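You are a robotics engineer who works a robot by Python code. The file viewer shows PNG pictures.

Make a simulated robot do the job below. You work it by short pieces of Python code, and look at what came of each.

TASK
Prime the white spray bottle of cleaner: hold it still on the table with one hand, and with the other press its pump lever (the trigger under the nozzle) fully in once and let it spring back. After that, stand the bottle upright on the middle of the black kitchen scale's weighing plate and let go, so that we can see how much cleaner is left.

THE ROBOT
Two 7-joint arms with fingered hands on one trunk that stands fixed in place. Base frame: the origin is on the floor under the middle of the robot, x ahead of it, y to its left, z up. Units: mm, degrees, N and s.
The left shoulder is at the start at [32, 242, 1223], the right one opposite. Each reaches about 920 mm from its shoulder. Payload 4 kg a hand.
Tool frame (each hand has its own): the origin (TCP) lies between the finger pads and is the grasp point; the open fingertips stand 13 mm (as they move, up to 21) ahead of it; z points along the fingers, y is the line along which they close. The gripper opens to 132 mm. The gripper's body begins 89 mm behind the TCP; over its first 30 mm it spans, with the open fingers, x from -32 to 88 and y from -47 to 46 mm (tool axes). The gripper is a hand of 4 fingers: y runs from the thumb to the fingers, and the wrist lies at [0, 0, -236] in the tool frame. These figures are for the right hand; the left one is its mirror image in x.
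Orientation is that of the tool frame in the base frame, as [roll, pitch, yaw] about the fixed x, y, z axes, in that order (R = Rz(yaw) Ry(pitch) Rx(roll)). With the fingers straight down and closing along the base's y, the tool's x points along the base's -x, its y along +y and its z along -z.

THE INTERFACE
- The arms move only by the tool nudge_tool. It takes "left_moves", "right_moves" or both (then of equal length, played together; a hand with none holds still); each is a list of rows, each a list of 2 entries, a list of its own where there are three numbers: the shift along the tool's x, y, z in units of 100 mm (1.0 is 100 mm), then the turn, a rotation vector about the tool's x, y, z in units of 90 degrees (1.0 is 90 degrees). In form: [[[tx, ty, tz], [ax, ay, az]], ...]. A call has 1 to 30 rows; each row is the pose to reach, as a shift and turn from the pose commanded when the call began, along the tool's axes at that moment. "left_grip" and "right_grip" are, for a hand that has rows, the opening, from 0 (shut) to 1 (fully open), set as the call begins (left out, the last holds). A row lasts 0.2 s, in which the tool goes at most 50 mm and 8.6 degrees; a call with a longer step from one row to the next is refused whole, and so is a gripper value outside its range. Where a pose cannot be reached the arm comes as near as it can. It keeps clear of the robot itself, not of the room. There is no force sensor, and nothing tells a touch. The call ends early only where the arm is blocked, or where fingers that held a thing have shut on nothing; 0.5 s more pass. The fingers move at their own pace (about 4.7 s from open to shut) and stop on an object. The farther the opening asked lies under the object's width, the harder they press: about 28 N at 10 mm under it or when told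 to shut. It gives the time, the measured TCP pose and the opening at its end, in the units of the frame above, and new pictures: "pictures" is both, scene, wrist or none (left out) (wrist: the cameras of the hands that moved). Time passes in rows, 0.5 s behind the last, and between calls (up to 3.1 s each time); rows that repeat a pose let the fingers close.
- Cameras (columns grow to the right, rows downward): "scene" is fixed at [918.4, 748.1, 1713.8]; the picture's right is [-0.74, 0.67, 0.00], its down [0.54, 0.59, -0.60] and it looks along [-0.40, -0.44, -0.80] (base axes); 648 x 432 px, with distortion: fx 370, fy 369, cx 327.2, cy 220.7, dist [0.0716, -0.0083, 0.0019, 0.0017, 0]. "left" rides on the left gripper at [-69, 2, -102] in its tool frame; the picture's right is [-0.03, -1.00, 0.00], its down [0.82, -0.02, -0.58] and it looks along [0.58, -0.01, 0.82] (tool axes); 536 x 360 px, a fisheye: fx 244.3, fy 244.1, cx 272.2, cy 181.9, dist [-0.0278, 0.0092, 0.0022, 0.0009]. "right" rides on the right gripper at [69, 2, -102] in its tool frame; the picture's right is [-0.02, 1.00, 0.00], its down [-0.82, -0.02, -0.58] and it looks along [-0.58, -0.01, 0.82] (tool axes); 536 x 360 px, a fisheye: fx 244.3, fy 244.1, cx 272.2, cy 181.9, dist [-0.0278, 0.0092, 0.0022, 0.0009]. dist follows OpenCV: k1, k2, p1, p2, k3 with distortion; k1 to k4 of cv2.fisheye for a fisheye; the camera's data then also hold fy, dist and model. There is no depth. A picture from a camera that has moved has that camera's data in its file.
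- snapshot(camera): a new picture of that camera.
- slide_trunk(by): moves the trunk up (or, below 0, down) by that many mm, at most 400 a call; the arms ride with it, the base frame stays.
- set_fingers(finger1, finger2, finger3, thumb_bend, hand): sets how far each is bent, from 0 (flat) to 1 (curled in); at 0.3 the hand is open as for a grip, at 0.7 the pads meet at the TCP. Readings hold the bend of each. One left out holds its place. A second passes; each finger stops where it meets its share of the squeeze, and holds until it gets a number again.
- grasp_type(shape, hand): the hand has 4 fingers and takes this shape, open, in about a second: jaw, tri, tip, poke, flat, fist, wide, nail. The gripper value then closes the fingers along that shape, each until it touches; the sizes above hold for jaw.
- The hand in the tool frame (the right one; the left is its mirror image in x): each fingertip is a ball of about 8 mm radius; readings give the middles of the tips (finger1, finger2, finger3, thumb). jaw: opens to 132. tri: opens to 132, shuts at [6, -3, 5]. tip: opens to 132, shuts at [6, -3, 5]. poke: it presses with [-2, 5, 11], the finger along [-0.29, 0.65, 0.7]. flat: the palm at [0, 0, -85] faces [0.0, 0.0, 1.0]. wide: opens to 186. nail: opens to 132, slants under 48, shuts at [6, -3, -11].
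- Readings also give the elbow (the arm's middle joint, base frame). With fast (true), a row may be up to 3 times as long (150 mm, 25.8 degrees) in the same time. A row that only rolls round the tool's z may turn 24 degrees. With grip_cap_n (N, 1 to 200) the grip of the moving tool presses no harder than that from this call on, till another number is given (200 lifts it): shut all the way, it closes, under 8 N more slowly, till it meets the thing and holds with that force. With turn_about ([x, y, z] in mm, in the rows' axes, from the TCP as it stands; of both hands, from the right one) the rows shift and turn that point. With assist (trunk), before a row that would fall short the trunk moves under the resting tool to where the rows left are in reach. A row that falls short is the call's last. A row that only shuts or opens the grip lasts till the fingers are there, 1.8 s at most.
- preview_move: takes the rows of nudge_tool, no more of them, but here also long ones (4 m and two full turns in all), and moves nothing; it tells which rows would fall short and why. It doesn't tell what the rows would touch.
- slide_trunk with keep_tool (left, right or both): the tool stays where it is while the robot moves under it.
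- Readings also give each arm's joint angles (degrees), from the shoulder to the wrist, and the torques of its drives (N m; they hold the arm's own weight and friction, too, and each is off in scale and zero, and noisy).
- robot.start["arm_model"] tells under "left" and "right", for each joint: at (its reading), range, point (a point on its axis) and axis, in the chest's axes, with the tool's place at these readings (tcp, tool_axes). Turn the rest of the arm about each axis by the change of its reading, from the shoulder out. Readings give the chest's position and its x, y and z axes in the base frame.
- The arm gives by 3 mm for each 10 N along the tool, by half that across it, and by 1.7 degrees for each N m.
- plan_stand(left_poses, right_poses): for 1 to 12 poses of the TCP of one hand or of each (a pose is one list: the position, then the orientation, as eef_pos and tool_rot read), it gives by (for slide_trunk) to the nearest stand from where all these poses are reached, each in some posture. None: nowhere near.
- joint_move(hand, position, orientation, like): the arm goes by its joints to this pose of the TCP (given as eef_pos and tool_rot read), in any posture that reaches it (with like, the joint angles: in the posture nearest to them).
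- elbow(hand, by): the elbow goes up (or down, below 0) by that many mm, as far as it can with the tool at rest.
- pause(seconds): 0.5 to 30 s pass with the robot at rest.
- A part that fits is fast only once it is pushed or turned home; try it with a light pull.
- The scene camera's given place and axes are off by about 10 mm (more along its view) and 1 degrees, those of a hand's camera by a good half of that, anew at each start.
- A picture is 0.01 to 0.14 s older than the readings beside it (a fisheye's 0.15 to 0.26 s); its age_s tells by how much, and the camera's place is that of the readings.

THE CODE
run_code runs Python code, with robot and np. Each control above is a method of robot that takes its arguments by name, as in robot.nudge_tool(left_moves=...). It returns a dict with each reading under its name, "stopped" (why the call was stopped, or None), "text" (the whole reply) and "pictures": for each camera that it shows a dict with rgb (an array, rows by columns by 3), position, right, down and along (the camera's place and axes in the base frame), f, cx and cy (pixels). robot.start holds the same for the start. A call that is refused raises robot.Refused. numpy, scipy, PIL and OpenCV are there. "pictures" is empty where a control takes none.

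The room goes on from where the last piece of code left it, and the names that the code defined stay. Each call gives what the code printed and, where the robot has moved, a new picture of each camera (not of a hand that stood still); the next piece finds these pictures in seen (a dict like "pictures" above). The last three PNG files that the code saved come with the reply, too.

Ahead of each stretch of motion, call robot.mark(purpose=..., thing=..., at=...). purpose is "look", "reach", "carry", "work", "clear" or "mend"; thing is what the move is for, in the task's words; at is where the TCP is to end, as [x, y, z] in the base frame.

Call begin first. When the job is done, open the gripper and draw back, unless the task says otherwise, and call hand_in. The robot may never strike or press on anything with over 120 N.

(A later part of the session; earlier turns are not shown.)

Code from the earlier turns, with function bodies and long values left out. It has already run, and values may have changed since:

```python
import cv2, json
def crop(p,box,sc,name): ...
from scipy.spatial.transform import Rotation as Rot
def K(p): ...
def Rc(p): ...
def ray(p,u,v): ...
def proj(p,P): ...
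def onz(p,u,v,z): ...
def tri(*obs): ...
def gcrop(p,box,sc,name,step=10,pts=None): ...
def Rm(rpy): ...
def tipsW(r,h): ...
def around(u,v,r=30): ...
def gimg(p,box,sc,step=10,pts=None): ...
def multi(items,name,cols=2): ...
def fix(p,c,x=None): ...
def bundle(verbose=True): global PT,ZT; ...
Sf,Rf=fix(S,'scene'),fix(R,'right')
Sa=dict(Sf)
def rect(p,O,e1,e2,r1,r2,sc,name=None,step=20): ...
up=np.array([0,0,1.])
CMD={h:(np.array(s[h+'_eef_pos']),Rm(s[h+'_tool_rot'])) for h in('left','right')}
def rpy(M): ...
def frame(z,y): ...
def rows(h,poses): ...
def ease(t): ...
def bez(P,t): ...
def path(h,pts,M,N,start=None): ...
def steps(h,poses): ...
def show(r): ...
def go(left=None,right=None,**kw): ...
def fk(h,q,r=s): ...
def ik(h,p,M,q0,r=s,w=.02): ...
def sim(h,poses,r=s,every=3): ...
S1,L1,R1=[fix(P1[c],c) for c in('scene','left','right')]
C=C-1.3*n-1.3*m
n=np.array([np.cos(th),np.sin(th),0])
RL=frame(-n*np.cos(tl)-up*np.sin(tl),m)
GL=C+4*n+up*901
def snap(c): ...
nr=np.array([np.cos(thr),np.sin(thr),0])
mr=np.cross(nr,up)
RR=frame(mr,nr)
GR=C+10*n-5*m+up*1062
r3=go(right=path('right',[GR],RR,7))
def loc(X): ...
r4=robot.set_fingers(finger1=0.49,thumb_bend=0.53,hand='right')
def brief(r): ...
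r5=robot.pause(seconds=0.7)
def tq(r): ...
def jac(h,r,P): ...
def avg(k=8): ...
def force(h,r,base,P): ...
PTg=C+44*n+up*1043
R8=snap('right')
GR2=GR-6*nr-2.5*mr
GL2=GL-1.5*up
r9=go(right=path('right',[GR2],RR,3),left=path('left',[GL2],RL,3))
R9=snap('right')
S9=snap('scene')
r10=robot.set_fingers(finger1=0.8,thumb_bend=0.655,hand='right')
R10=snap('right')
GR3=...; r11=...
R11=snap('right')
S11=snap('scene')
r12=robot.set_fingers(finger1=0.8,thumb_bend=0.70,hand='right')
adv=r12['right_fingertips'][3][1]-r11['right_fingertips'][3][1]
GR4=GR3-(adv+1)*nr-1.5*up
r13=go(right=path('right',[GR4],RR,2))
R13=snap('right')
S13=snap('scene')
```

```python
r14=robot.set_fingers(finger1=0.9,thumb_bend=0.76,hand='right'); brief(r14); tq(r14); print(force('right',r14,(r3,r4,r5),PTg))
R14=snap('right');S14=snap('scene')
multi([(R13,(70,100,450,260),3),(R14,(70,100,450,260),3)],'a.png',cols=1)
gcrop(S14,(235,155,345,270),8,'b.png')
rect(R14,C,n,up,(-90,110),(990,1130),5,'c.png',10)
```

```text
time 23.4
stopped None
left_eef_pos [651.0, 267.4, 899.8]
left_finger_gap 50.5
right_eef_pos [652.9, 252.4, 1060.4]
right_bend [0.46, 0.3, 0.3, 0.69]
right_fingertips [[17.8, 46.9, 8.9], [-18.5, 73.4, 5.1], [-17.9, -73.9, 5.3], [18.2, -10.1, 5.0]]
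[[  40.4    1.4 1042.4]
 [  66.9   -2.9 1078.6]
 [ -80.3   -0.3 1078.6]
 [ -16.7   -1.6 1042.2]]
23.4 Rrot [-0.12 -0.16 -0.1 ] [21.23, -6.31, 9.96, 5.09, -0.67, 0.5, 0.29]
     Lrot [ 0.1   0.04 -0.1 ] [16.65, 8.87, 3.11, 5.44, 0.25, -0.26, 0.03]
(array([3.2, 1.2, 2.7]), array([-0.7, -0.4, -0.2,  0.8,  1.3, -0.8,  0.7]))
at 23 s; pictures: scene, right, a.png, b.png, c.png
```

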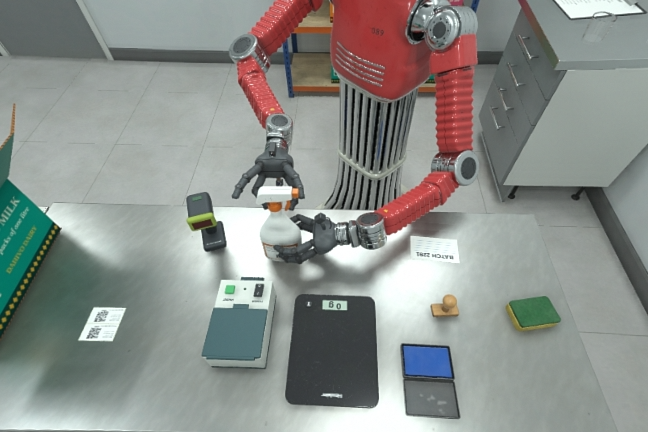

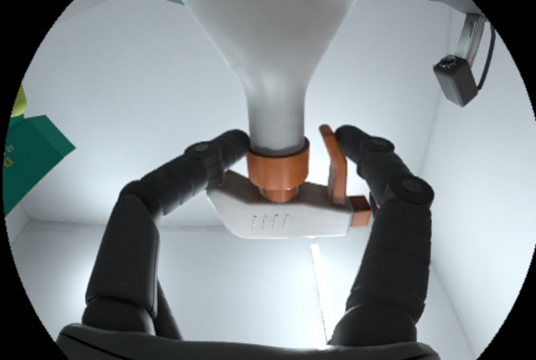

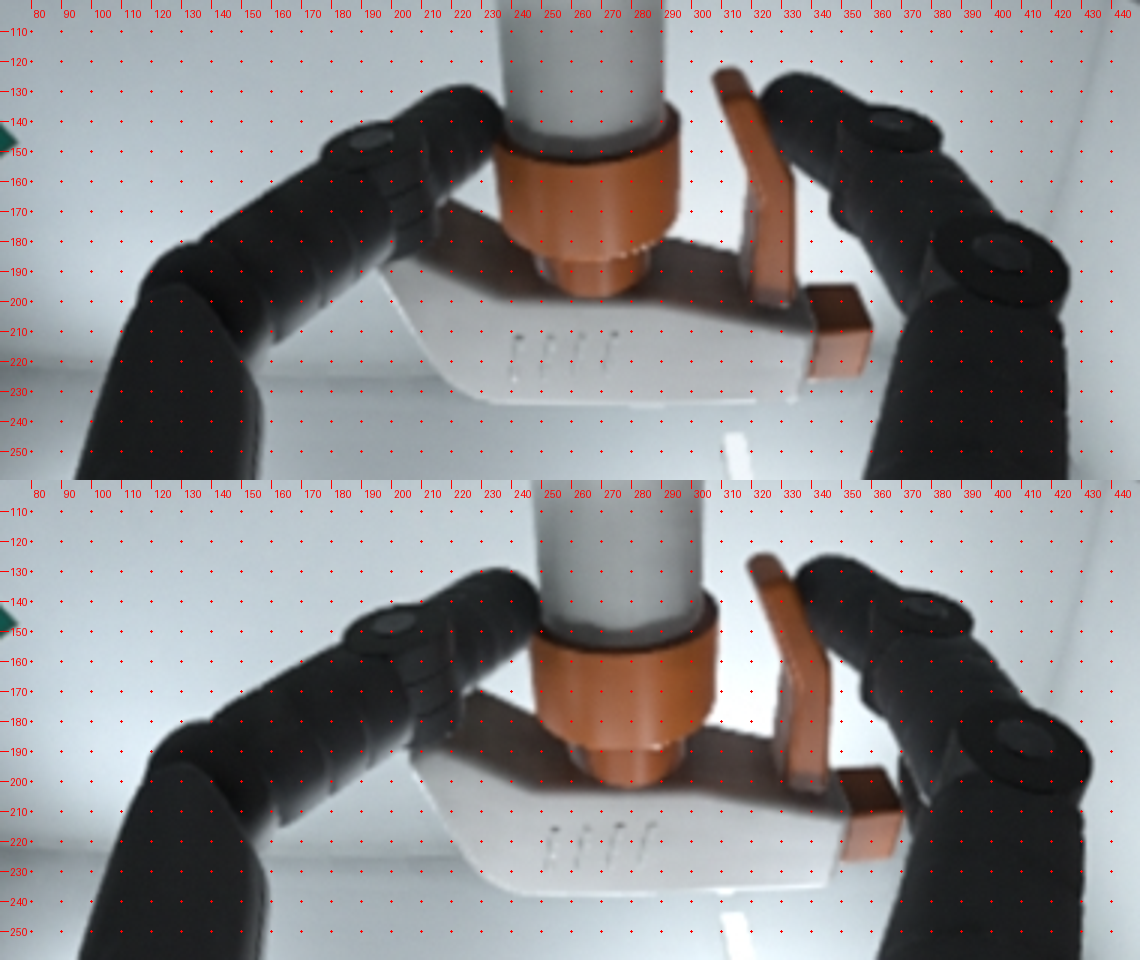

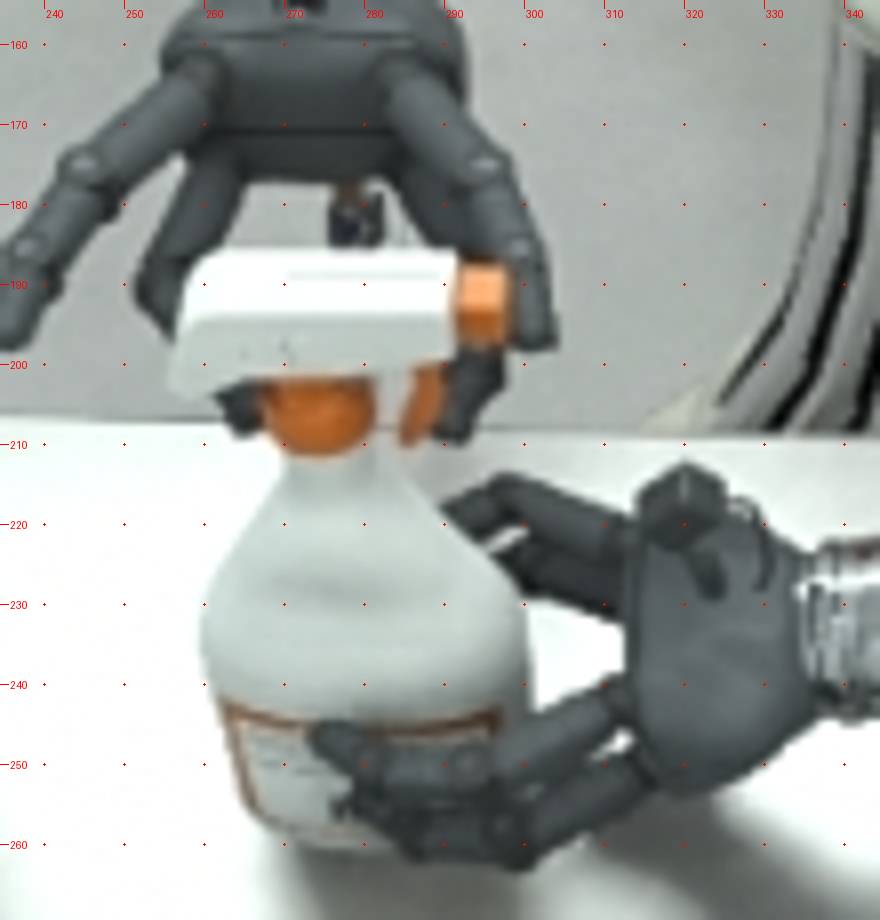

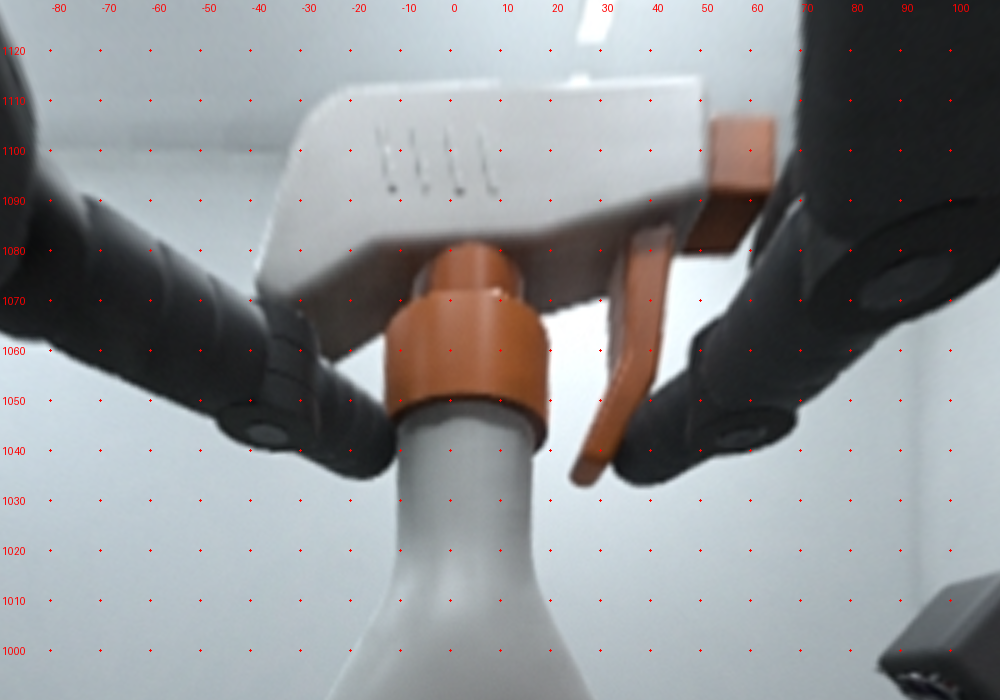

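```python
def rectarr(p,O,e1,e2,r1,r2,sc):
    a=np.arange(r1[0],r1[1],1/sc); b=np.arange(r2[1],r2[0],-1/sc); A,Bb=np.meshgrid(a,b)
    P=np.array(O)+A[...,None]*np.array(e1)+Bb[...,None]*np.array(e2)
    uv=proj(p,P.reshape(-1,3)).reshape(*A.shape,2).astype(np.float32)
    return cv2.remap(p['rgb'],uv[...,0],uv[...,1],cv2.INTER_CUBIC).astype(float),A,Bb
from scipy import ndimage as ndi
def trig(p):
    im,A,Z=rectarr(p,C,n,up,(-40,80),(1020,1120),5)
    msk=(im[...,0]-im[...,2])/(im.sum(-1)+20)>0.11
    lab,k=ndi.label(msk&(Z<1064))
    cs=sorted([(A[lab==i].mean(),i) for i in range(1,k+1) if (lab==i).sum()>800])
    col=lab==cs[0][1]; tg=lab==cs[-1][1]
    cn=(A[col&(abs(Z-1056)<3)].min()+A[col&(abs(Z-1056)<3)].max())/2
    z0=Z[tg].min(); sel=tg&(Z>z0+6)&(Z<z0+19)
    zs=np.unique(Z[sel]); xs=[A[sel&(Z==z)].mean() for z in zs]; k1,k0=np.polyfit(zs-z0-3,xs,1)
    return dict(collar=round(cn,1),tip=round(k0-cn,1),ang=round(np.degrees(np.arctan(k1)),1),z=round(z0,1))
for nm in 'R3 R5 R6 R7 R8 R9 R10 R11 R12 R13 R14'.split(): print(nm,{k:float(v) for k,v in trig(globals()[nm]).items()})
multi([(R14,(290,105,400,215),9)],'a.png',cols=1)
```

```text
R3 {'collar': -0.8, 'tip': 41.4, 'ang': 5.4, 'z': 1033.2}
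R5 {'collar': -0.6, 'tip': 41.8, 'ang': 4.6, 'z': 1032.8}
R6 {'collar': -0.9, 'tip': 41.9, 'ang': 2.5, 'z': 1032.2}
R7 {'collar': -0.9, 'tip': 41.3, 'ang': 3.4, 'z': 1032.2}
R8 {'collar': 2.1, 'tip': 34.7, 'ang': 12.1, 'z': 1032.0}
R9 {'collar': -2.0, 'tip': 33.9, 'ang': 13.2, 'z': 1034.2}
R10 {'collar': 1.5, 'tip': 29.5, 'ang': 18.6, 'z': 1033.2}
R11 {'collar': -0.4, 'tip': 29.4, 'ang': 18.7, 'z': 1033.4}
R12 {'collar': 2.1, 'tip': 25.8, 'ang': 22.9, 'z': 1032.0}
R13 {'collar': 0.5, 'tip': 25.3, 'ang': 23.5, 'z': 1035.2}
R14 {'collar': 3.3, 'tip': 25.3, 'ang': 24.1, 'z': 1033.6}
at 23 s; pictures: a.png
```

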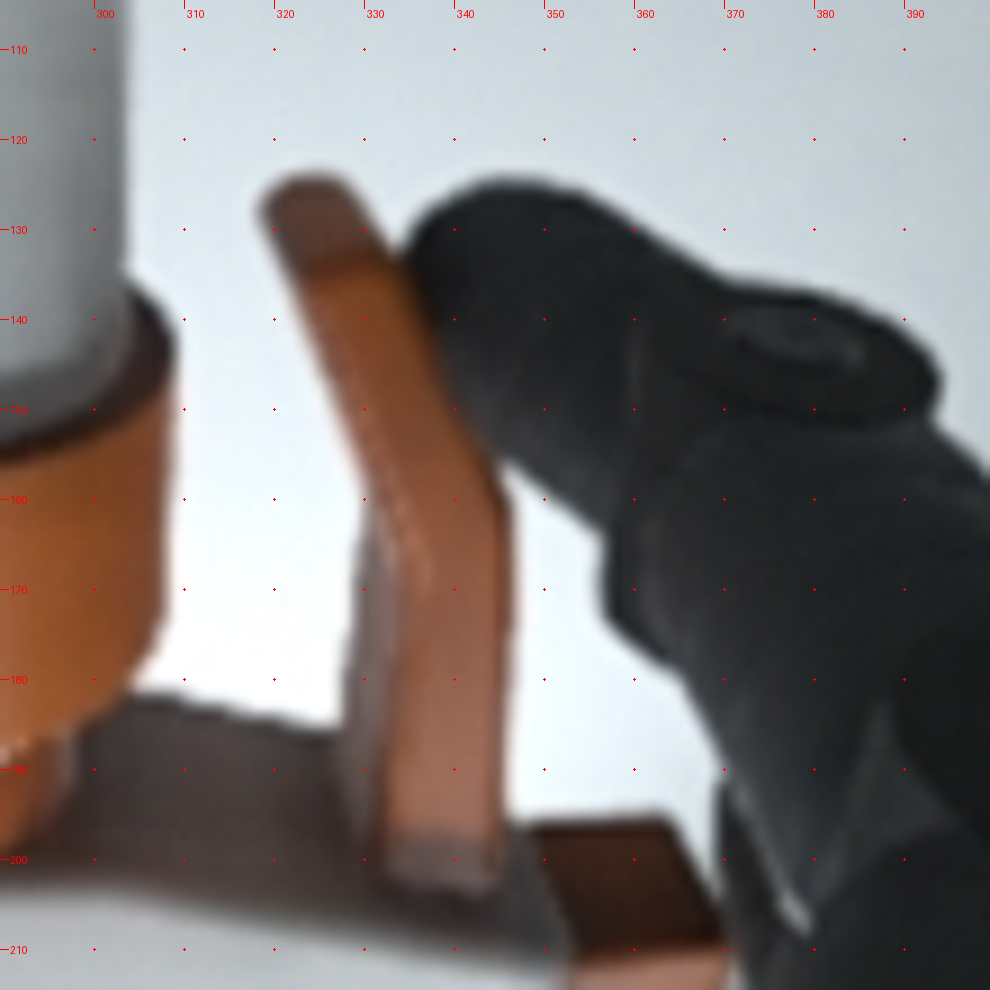

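```python
p0,R0=CMD['right']; piv=p0+R0@np.array(r14['right_fingertips'][3])
def rolled(a,sh):
    Q=Rot.from_rotvec(-mr*np.radians(a)).as_matrix(); return (piv+Q@(p0-piv)+sh,Q@R0)
pr=[rolled(7.5*ease(k/4),(-4*nr-1*up)*ease(k/4)) for k in range(1,5)]
robot.mark(purpose='work',thing='pump lever (trigger) of the spray bottle',at=pr[-1][0].round().tolist())
r15=go(right=pr); brief(r15); tq(r15); print(force('right',r15,(r3,r4,r5),PTg))
R15=snap('right');S15=snap('scene'); print(trig(R15))
multi([(R14,(70,100,450,260),3),(R15,(70,100,450,260),3)],'a.png',cols=1)
gcrop(S15,(235,155,345,270),8,'b.png')
rect(R15,C,n,up,(-90,110),(990,1130),5,'c.png',10)
```

```text
right err [-1.5  1.   0.4] [-0.2 -0.1  0.1]
time: 24.4
left_eef_pos: [650.9, 267.1, 899.8]
left_tool_rot: [179.2, 78.2, 135.2]
left_finger_gap: 50.3
left_shape: jaw
left_bend: [0.56, 0.55, 0.55, 0.54]
left_fingertips: [[-18.0, 32.5, 5.4], [17.0, 32.4, 5.1], [17.2, -32.8, 5.4], [-18.7, -31.7, 5.4]]
left_joint angles: [21.2, 33.8, -11.6, 81.1, -77.7, 42.6, -159.6]
left_joint torques: [16.74, 9.45, 2.96, 5.09, 0.16, -0.52, 0.13]
left_elbow: [156.2, 434.4, 952.1]
right_eef_pos: [651.2, 253.0, 1057.4]
right_tool_rot: [-90.6, 82.3, -43.5]
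right_finger_gap: 36.6
right_shape: fingers
right_bend: [0.47, 0.3, 0.3, 0.72]
right_fingertips: [[17.3, 44.2, 9.2], [-18.5, 73.4, 5.1], [-17.9, -73.9, 5.3], [20.5, -7.3, 4.2]]
right_joint angles: [72.4, 1.6, -89.1, 73.5, -30.6, -26.1, 4.6]
right_joint torques: [23.71, -5.37, 10.85, 4.4, -1.04, 0.02, 0.03]
right_elbow: [366.6, -220.5, 1101.7]
right joints allow a turn about the tool's z of: [160.0, -240.0]
trunk travel left (down, up): [-449.0, 306.0]
chest position: [14.2, -0.2, 1222.1]
chest axes: [[0.9988, 0.0, -0.0485], [0.0, 1.0, -0.0001], [0.0485, 0.0001, 0.9988]]
time 24.4
stopped None
left_eef_pos [650.9, 267.1, 899.8]
left_finger_gap 50.3
right_eef_pos [651.2, 253.0, 1057.4]
right_bend [0.47, 0.3, 0.3, 0.72]
right_fingertips [[17.3, 44.2, 9.2], [-18.5, 73.4, 5.1], [-17.9, -73.9, 5.3], [20.5, -7.3, 4.2]]
[[  36.7    0.8 1034.3]
 [  70.3   -3.9 1065.9]
 [ -75.7   -0.9 1085. ]
 [ -14.9   -3.2 1038.1]]
24.4 Rrot [-5.31 -5.58  0.1 ] [23.71, -5.37, 10.85, 4.4, -1.04, 0.02, 0.03]
     Lrot [-0.02 -0.26 -0.02] [16.74, 9.45, 2.96, 5.09, 0.16, -0.52, 0.13]
(array([1.9, 3.9, 2.7]), array([ 3.3,  0. ,  0.7,  2.5, -4.5, -0.3, -7. ]))
{'collar': np.float64(4.4), 'tip': np.float64(24.4), 'ang': np.float64(27.1), 'z': np.float64(1033.4)}
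at 24 s; pictures: scene, right, a.png, b.png, c.png
```

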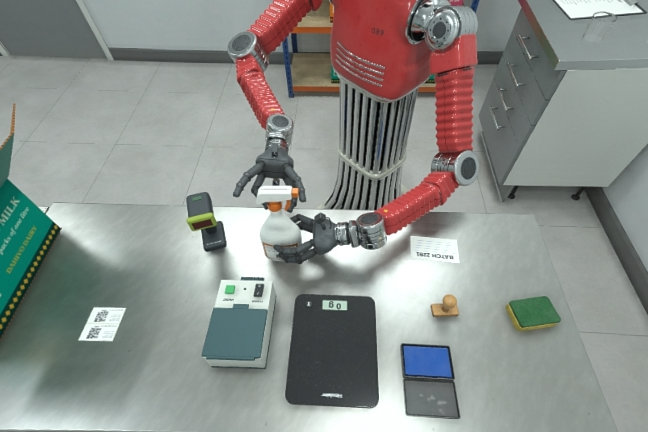

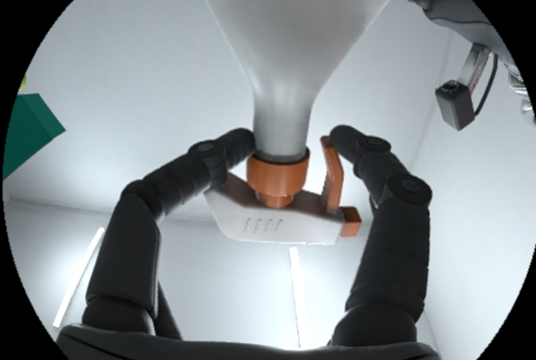

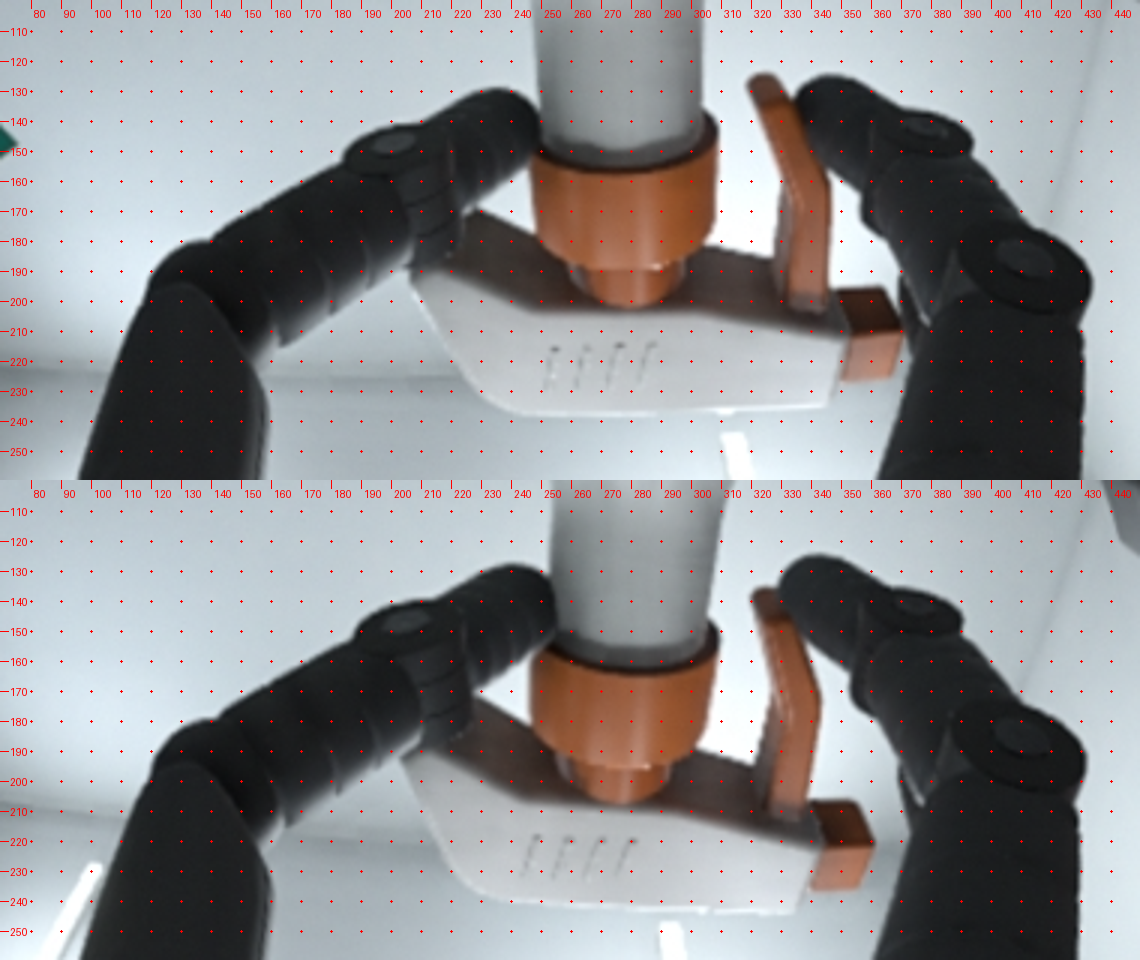

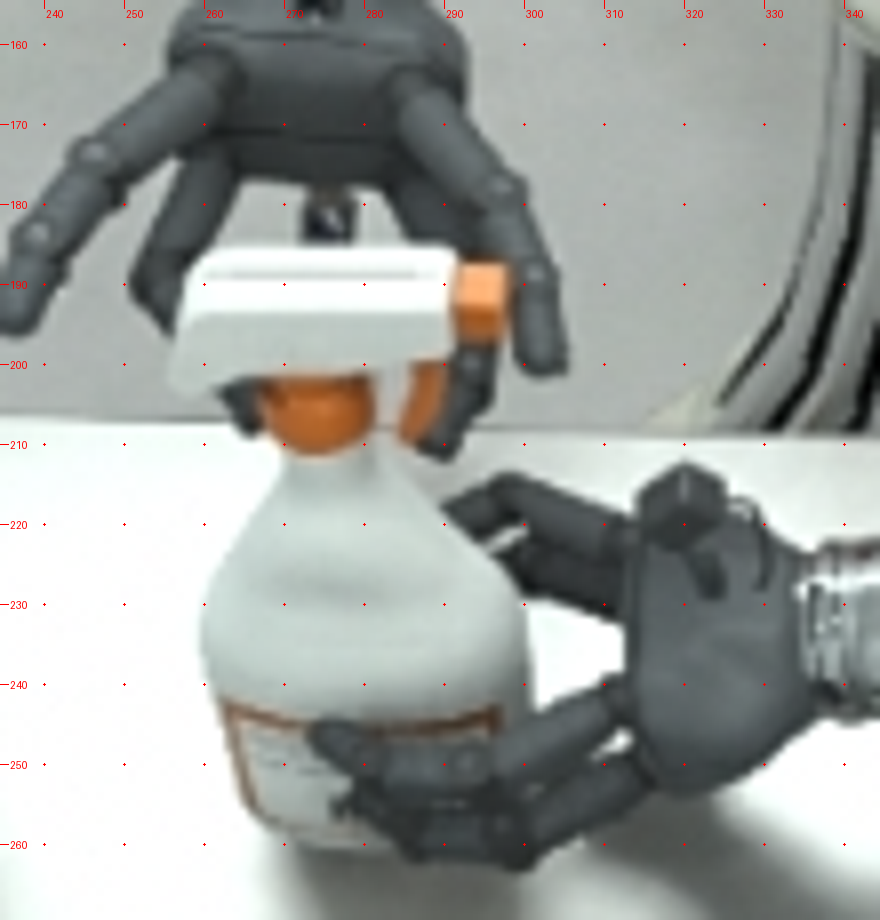

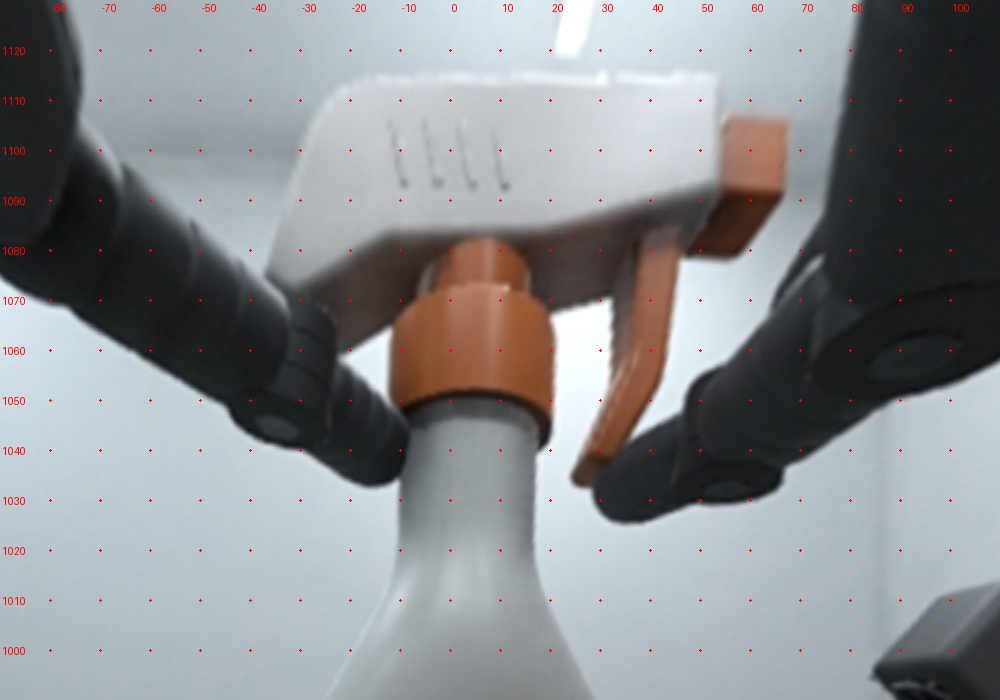

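```python
p0,R0=CMD['right']; G=p0-9*nr+1.5*up+1*mr
robot.mark(purpose='work',thing='pump lever (trigger) of the spray bottle',at=G.round().tolist())
r16=go(right=path('right',[G],R0,3)); brief(r16); tq(r16); print(force('right',r16,(r3,r4,r5),PTg))
R16=snap('right');S16=snap('scene'); print(trig(R16))
multi([(R15,(70,100,450,260),3),(R16,(70,100,450,260),3)],'a.png',cols=1)
gcrop(S16,(235,155,345,270),8,'b.png')
rect(R16,C,n,up,(-90,110),(990,1130),5,'c.png',10)
```

```text
right err [-1.7  1.4  0.1] [-0.1  0.2  0.3]
time: 25.3
left_eef_pos: [652.1, 263.3, 901.4]
left_tool_rot: [179.5, 77.7, 135.3]
left_finger_gap: 50.8
left_shape: jaw
left_bend: [0.55, 0.55, 0.55, 0.54]
left_fingertips: [[-18.0, 32.5, 5.4], [17.0, 32.4, 5.1], [17.2, -32.8, 5.4], [-18.9, -32.3, 3.4]]
left_joint angles: [21.6, 33.9, -12.0, 81.0, -78.0, 42.6, -159.1]
left_joint torques: [15.23, 11.56, 3.12, 4.94, 0.03, -0.34, 0.11]
left_elbow: [156.8, 434.4, 953.7]
right_eef_pos: [658.3, 248.0, 1058.6]
right_tool_rot: [-91.6, 82.6, -44.3]
right_finger_gap: 35.6
right_shape: fingers
right_bend: [0.47, 0.3, 0.3, 0.72]
right_fingertips: [[18.7, 46.0, 8.6], [-18.5, 73.4, 5.1], [-17.9, -73.9, 5.3], [20.1, -4.5, 2.3]]
right_joint angles: [72.5, 2.0, -88.6, 72.6, -30.9, -24.6, 5.0]
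right_joint torques: [26.14, -2.5, 13.75, 3.07, -1.22, -0.97, 0.14]
right_elbow: [364.8, -226.4, 1098.8]
right joints allow a turn about the tool's z of: [170.0, -240.0]
trunk travel left (down, up): [-449.0, 306.0]
chest position: [14.5, -0.2, 1222.0]
chest axes: [[0.9988, 0.0, -0.0489], [0.0, 1.0, -0.0001], [0.0489, 0.0001, 0.9988]]
time 25.3
stopped None
left_eef_pos [652.1, 263.3, 901.4]
left_finger_gap 50.8
right_eef_pos [658.3, 248.0, 1058.6]
right_bend [0.47, 0.3, 0.3, 0.72]
right_fingertips [[18.7, 46.0, 8.6], [-18.5, 73.4, 5.1], [-17.9, -73.9, 5.3], [20.1, -4.5, 2.3]]
[[  29.8    1.3 1034.1]
 [  61.7   -2.8 1067.5]
 [ -84.4    0.8 1085.8]
 [ -20.5   -3.8 1039.2]]
25.3 Rrot [-5.18 -5.28  0.3 ] [26.14, -2.5, 13.75, 3.07, -1.22, -0.97, 0.14]
     Lrot [ 0.28  0.14 -0.21] [15.23, 11.56, 3.12, 4.94, 0.03, -0.34, 0.11]
(array([-2. ,  2.5,  5.7]), array([ 4. ,  0.6,  3.1,  2.4, -6.5,  0.5, -7.9]))
{'collar': np.float64(-2.3), 'tip': np.float64(24.8), 'ang': np.float64(25.1), 'z': np.float64(1034.0)}
at 25 s; pictures: scene, right, a.png, b.png, c.png
```

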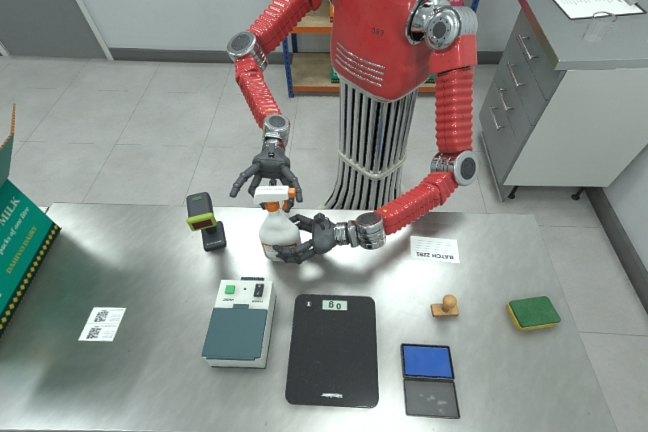

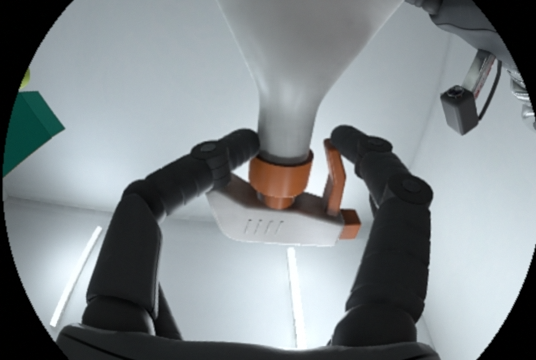

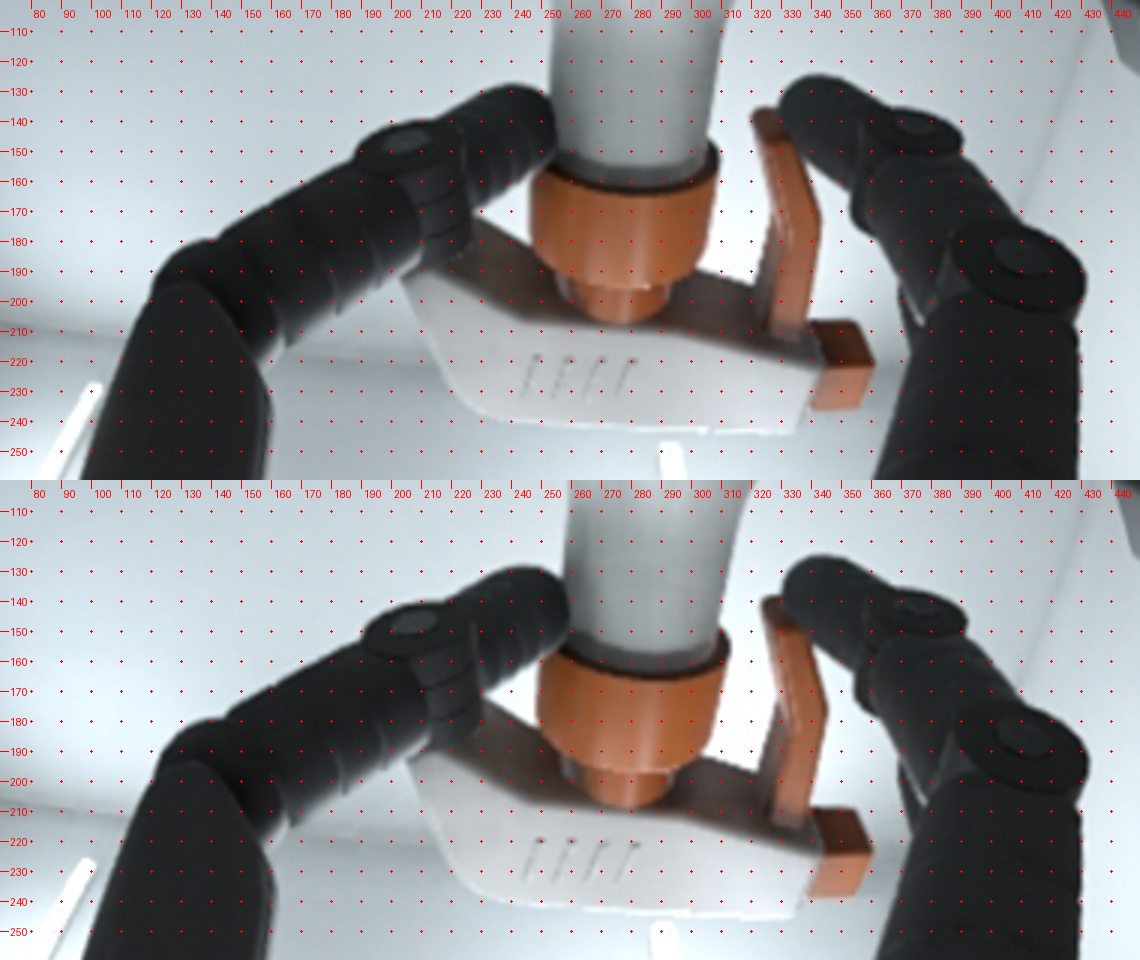

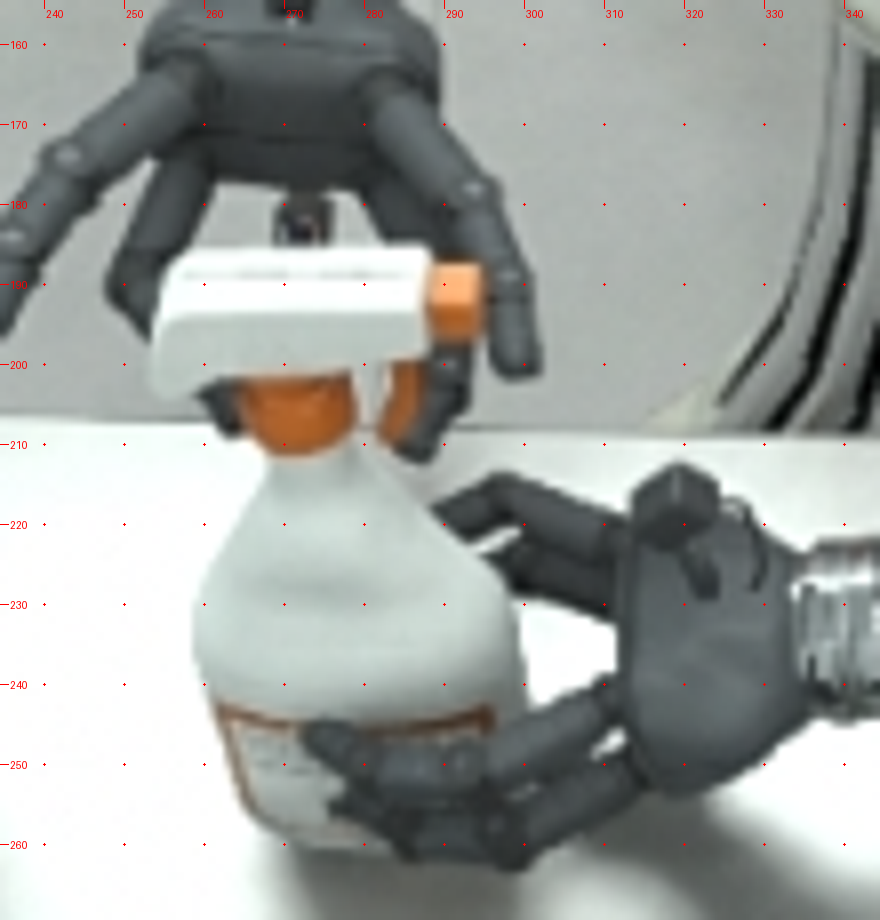

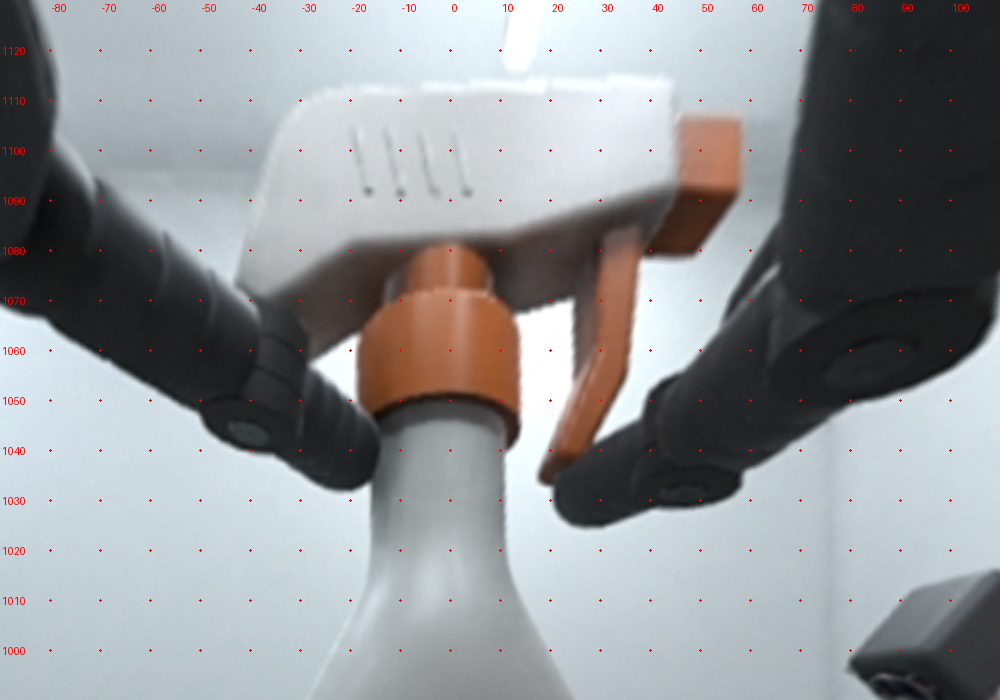

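```python
robot.mark(purpose='clear',thing='pump lever (trigger): let it spring back',at=CMD['right'][0].round().tolist())
r17=robot.set_fingers(finger1=0.3,hand='right'); brief(r17)
r18=robot.set_fingers(finger1=0.3,thumb_bend=0.69,hand='right'); brief(r18); tq(r18)
R18=snap('right');S18=snap('scene'); print(trig(R18))
gcrop(S18,(235,155,345,270),8,'b.png')
rect(R18,C,n,up,(-90,110),(990,1130),5,'c.png',10)
```

```text
time 26.2
stopped None
left_eef_pos [652.1, 263.7, 901.2]
left_finger_gap 50.5
right_eef_pos [657.5, 248.0, 1061.6]
right_bend [0.35, 0.3, 0.3, 0.71]
right_fingertips [[17.2, 63.7, 9.0], [-18.5, 73.4, 5.1], [-17.9, -73.9, 5.3], [20.4, -6.9, 4.3]]
[[  48.     0.9 1036. ]
 [  62.3   -3.2 1070.1]
 [ -83.7    0.  1089.2]
 [ -22.4   -2.3 1042.3]]
time 28.2
stopped None
left_eef_pos [650.4, 265.0, 901.7]
left_finger_gap 50.6
right_eef_pos [656.7, 246.9, 1057.6]
right_bend [0.29, 0.3, 0.3, 0.69]
right_fingertips [[17.5, 74.3, 5.6], [-18.5, 73.4, 5.1], [-17.9, -73.9, 5.3], [19.5, -9.0, 4.5]]
[[  58.3   -3.9 1030.5]
 [  62.1   -4.4 1066.4]
 [ -84.    -1.4 1085. ]
 [ -24.5   -3.4 1039.4]]
28.2 Rrot [-5.15 -5.45  0.1 ] [20.75, -3.05, 9.26, 2.71, -0.53, -0.09, 0.06]
     Lrot [0.17 0.11 0.1 ] [15.23, 10.54, 3.16, 5.68, 0.33, -0.08, 0.04]
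{'collar': np.float64(0.8), 'tip': np.float64(40.0), 'ang': np.float64(6.6), 'z': np.float64(1031.6)}
at 28 s; pictures: scene, right, b.png, c.png
```

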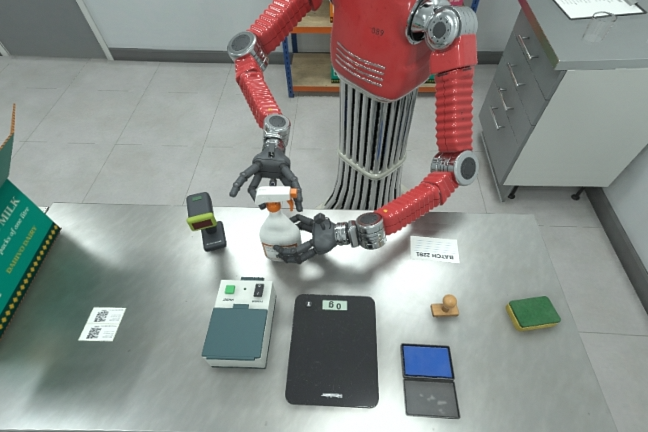

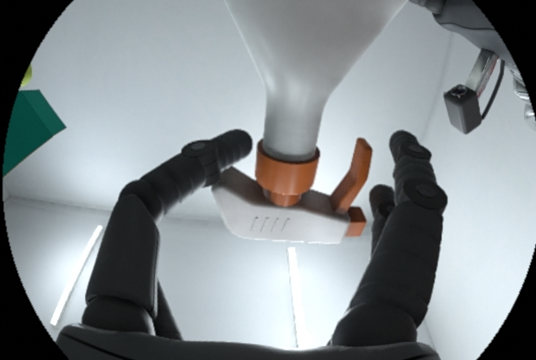

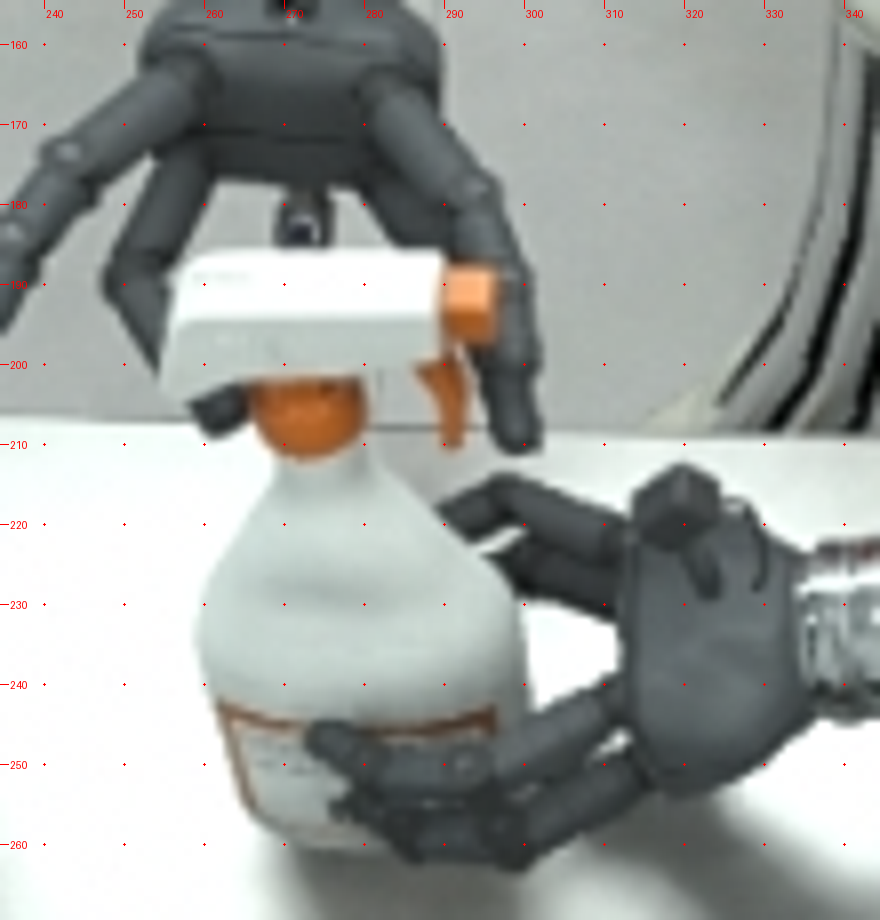

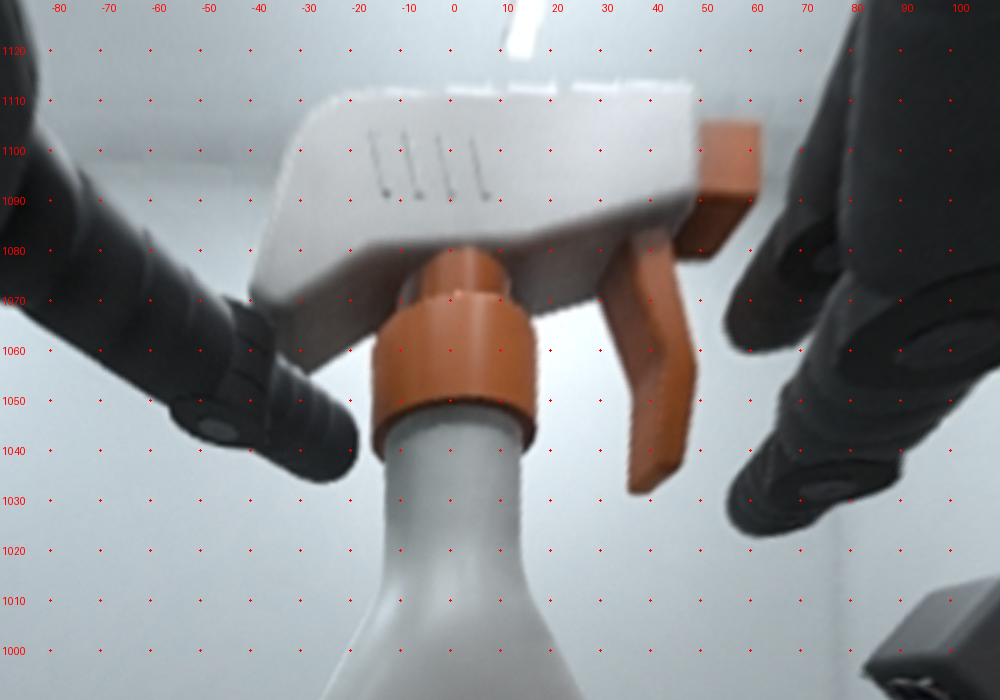

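```python
L18=snap('left')
gcrop(L1,(0,40,230,350),4,'a.png',step=20)
gcrop(Sa,(195,268,390,415),5,'b.png')
im,A,Bb=rectarr(Sa,[0,0,853.6],[1,0,0],[0,1,0],(560,900),(380,720),2)
msk=ndi.binary_fill_holes(im.mean(-1)<85); lab,k=ndi.label(ndi.binary_opening(msk,iterations=3)); sc=lab==lab[340,340]
rc=cv2.minAreaRect(np.c_[A[sc],Bb[sc]].astype(np.float32)); print(rc)
gcrop(L18,(0,200,130,360),6,'c.png')
```

```text
((727.0000610351562, 547.2500610351562), (247.84091186523438, 198.34344482421875), 45.0)
at 28 s; pictures: a.png, b.png, c.png
```

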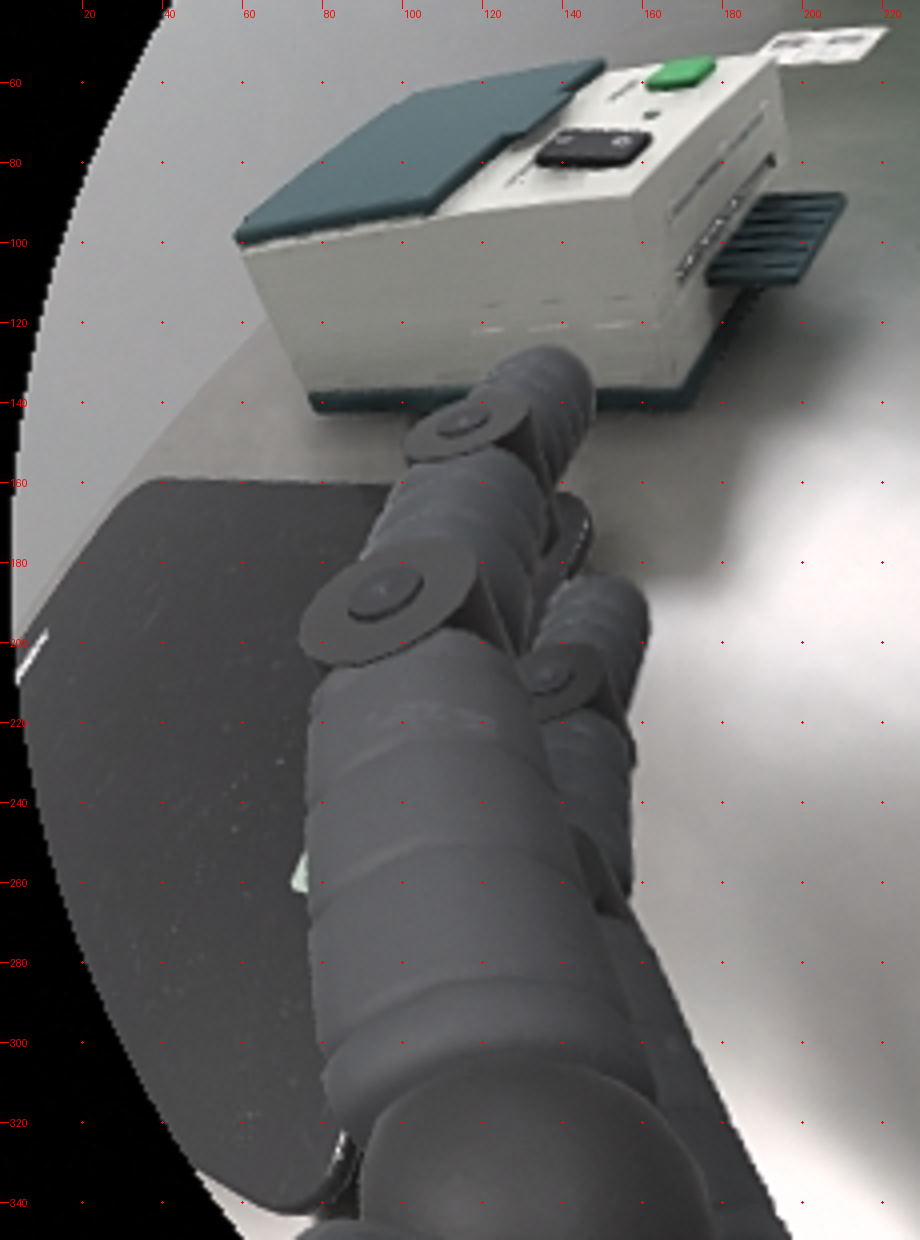

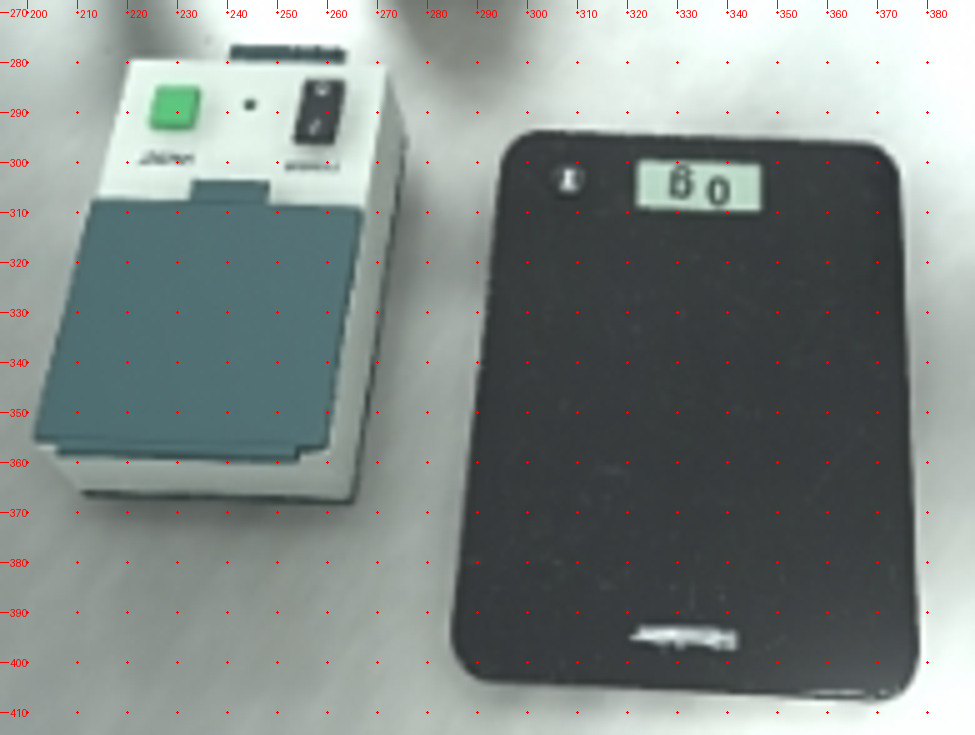

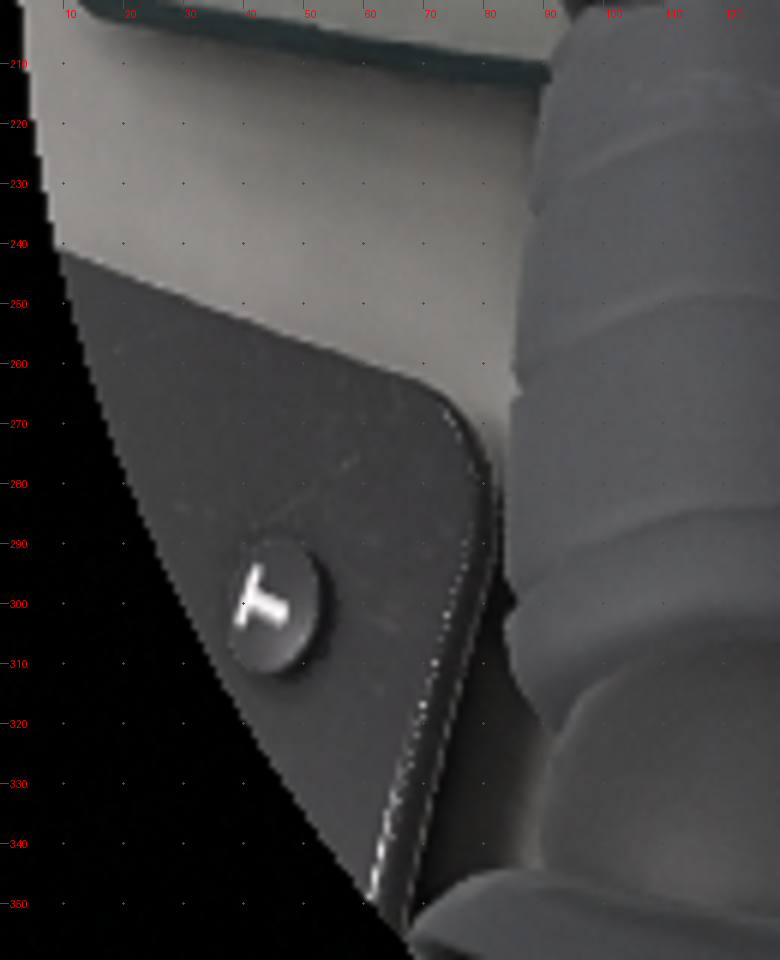

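```python
print('T',tri((Sf,308.5,303.3),(L18,42.7,299.5)))
print('disp',tri((Sf,346.7,309.8),(L1,72,261.5),(Rf,451,176)))
print('printer corner',tri((Sf,271.7,281),(L1,157.5,88.5)),'led',tri((Sf,244.5,288.4),(L1,162.3,68)),'foot',tri((Sf,265,368.3),(L1,77.5,142.5)),onz(L1,172.5,141.5,ZT).round())
# height of the plate from its edge next to the printer
for z in(850,853,856,859):
    a,b=onz(Sf,294,310,z),onz(Sf,285.2,390,z); d=(b-a)/np.linalg.norm(b-a)
    print(z,[round(np.cross(d,onz(p,u,v,z)-a)[2],1) for p,u,v in[(L18,15,243.3),(L18,60,260),(L1,45,159.3),(L1,95,160.5)]])
yaw=50; Qy=Rot.from_euler('z',yaw,degrees=True).as_matrix(); RL2=Qy@RL
SC=np.array([730.,550.,0]); GP=SC+Qy@(GL-C)*[1,1,0]+up*(901+16)
p0=CMD['left'][0]
pl=path('left',[p0+[-5,0,90],[625,400,975],[GP[0]-10,GP[1]-10,990],GP+14*up],RL2,20)
print(GP,steps('left',pl))
for p,M in pl[::2]: print(p.round(),(p+M@RL.T@(-56*n)).round()[:2])
print(robot.preview_move(left_moves=rows('left',pl+[(GP,RL2),(GP-150*RL2[:,2],RL2)]))['text'])
```

```text
T (array([702.8, 432.2, 856. ]), [0.3, 0.3])
disp (array([644.4, 507.6, 854.4]), [0.4, 2.3, 2.2])
printer corner (array([744.9, 350. , 913.8]), [0.3, 0.3]) led (array([804.3, 322.9, 915.9]), [0.1, 0.1]) foot (array([871.6, 477.3, 838.3]), [0.1, 0.1]) [745. 348. 838.]
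850 [np.float64(-0.1), np.float64(-0.5), np.float64(-0.2), np.float64(-1.4)]
853 [np.float64(0.3), np.float64(-0.1), np.float64(2.4), np.float64(1.3)]
856 [np.float64(0.7), np.float64(0.4), np.float64(5.1), np.float64(3.9)]
859 [np.float64(1.1), np.float64(0.8), np.float64(7.7), np.float64(6.6)]
[726.02191242 549.58188615 917.        ] (np.float64(32.4), np.float64(3.7))
[650. 265. 902.] [690. 226.]
[649. 268. 919.] [691. 231.]
[646. 282. 942.] [692. 249.]
[646. 317. 962.] [695. 289.]
[654. 371. 973.] [705. 349.]
[670. 433. 975.] [724. 418.]
[691. 489. 970.] [747. 481.]
[711. 526. 958.] [767. 525.]
[722. 544. 944.] [778. 547.]
[726. 549. 933.] [781. 555.]
every row is in reach
left fingertips at the last pose, as now bent (base frame): [[586.0, 567.0, 966.0], [578.0, 567.0, 931.0], [585.0, 502.0, 931.0], [592.0, 503.0, 967.0]]
at 28 s; pictures: scene
```

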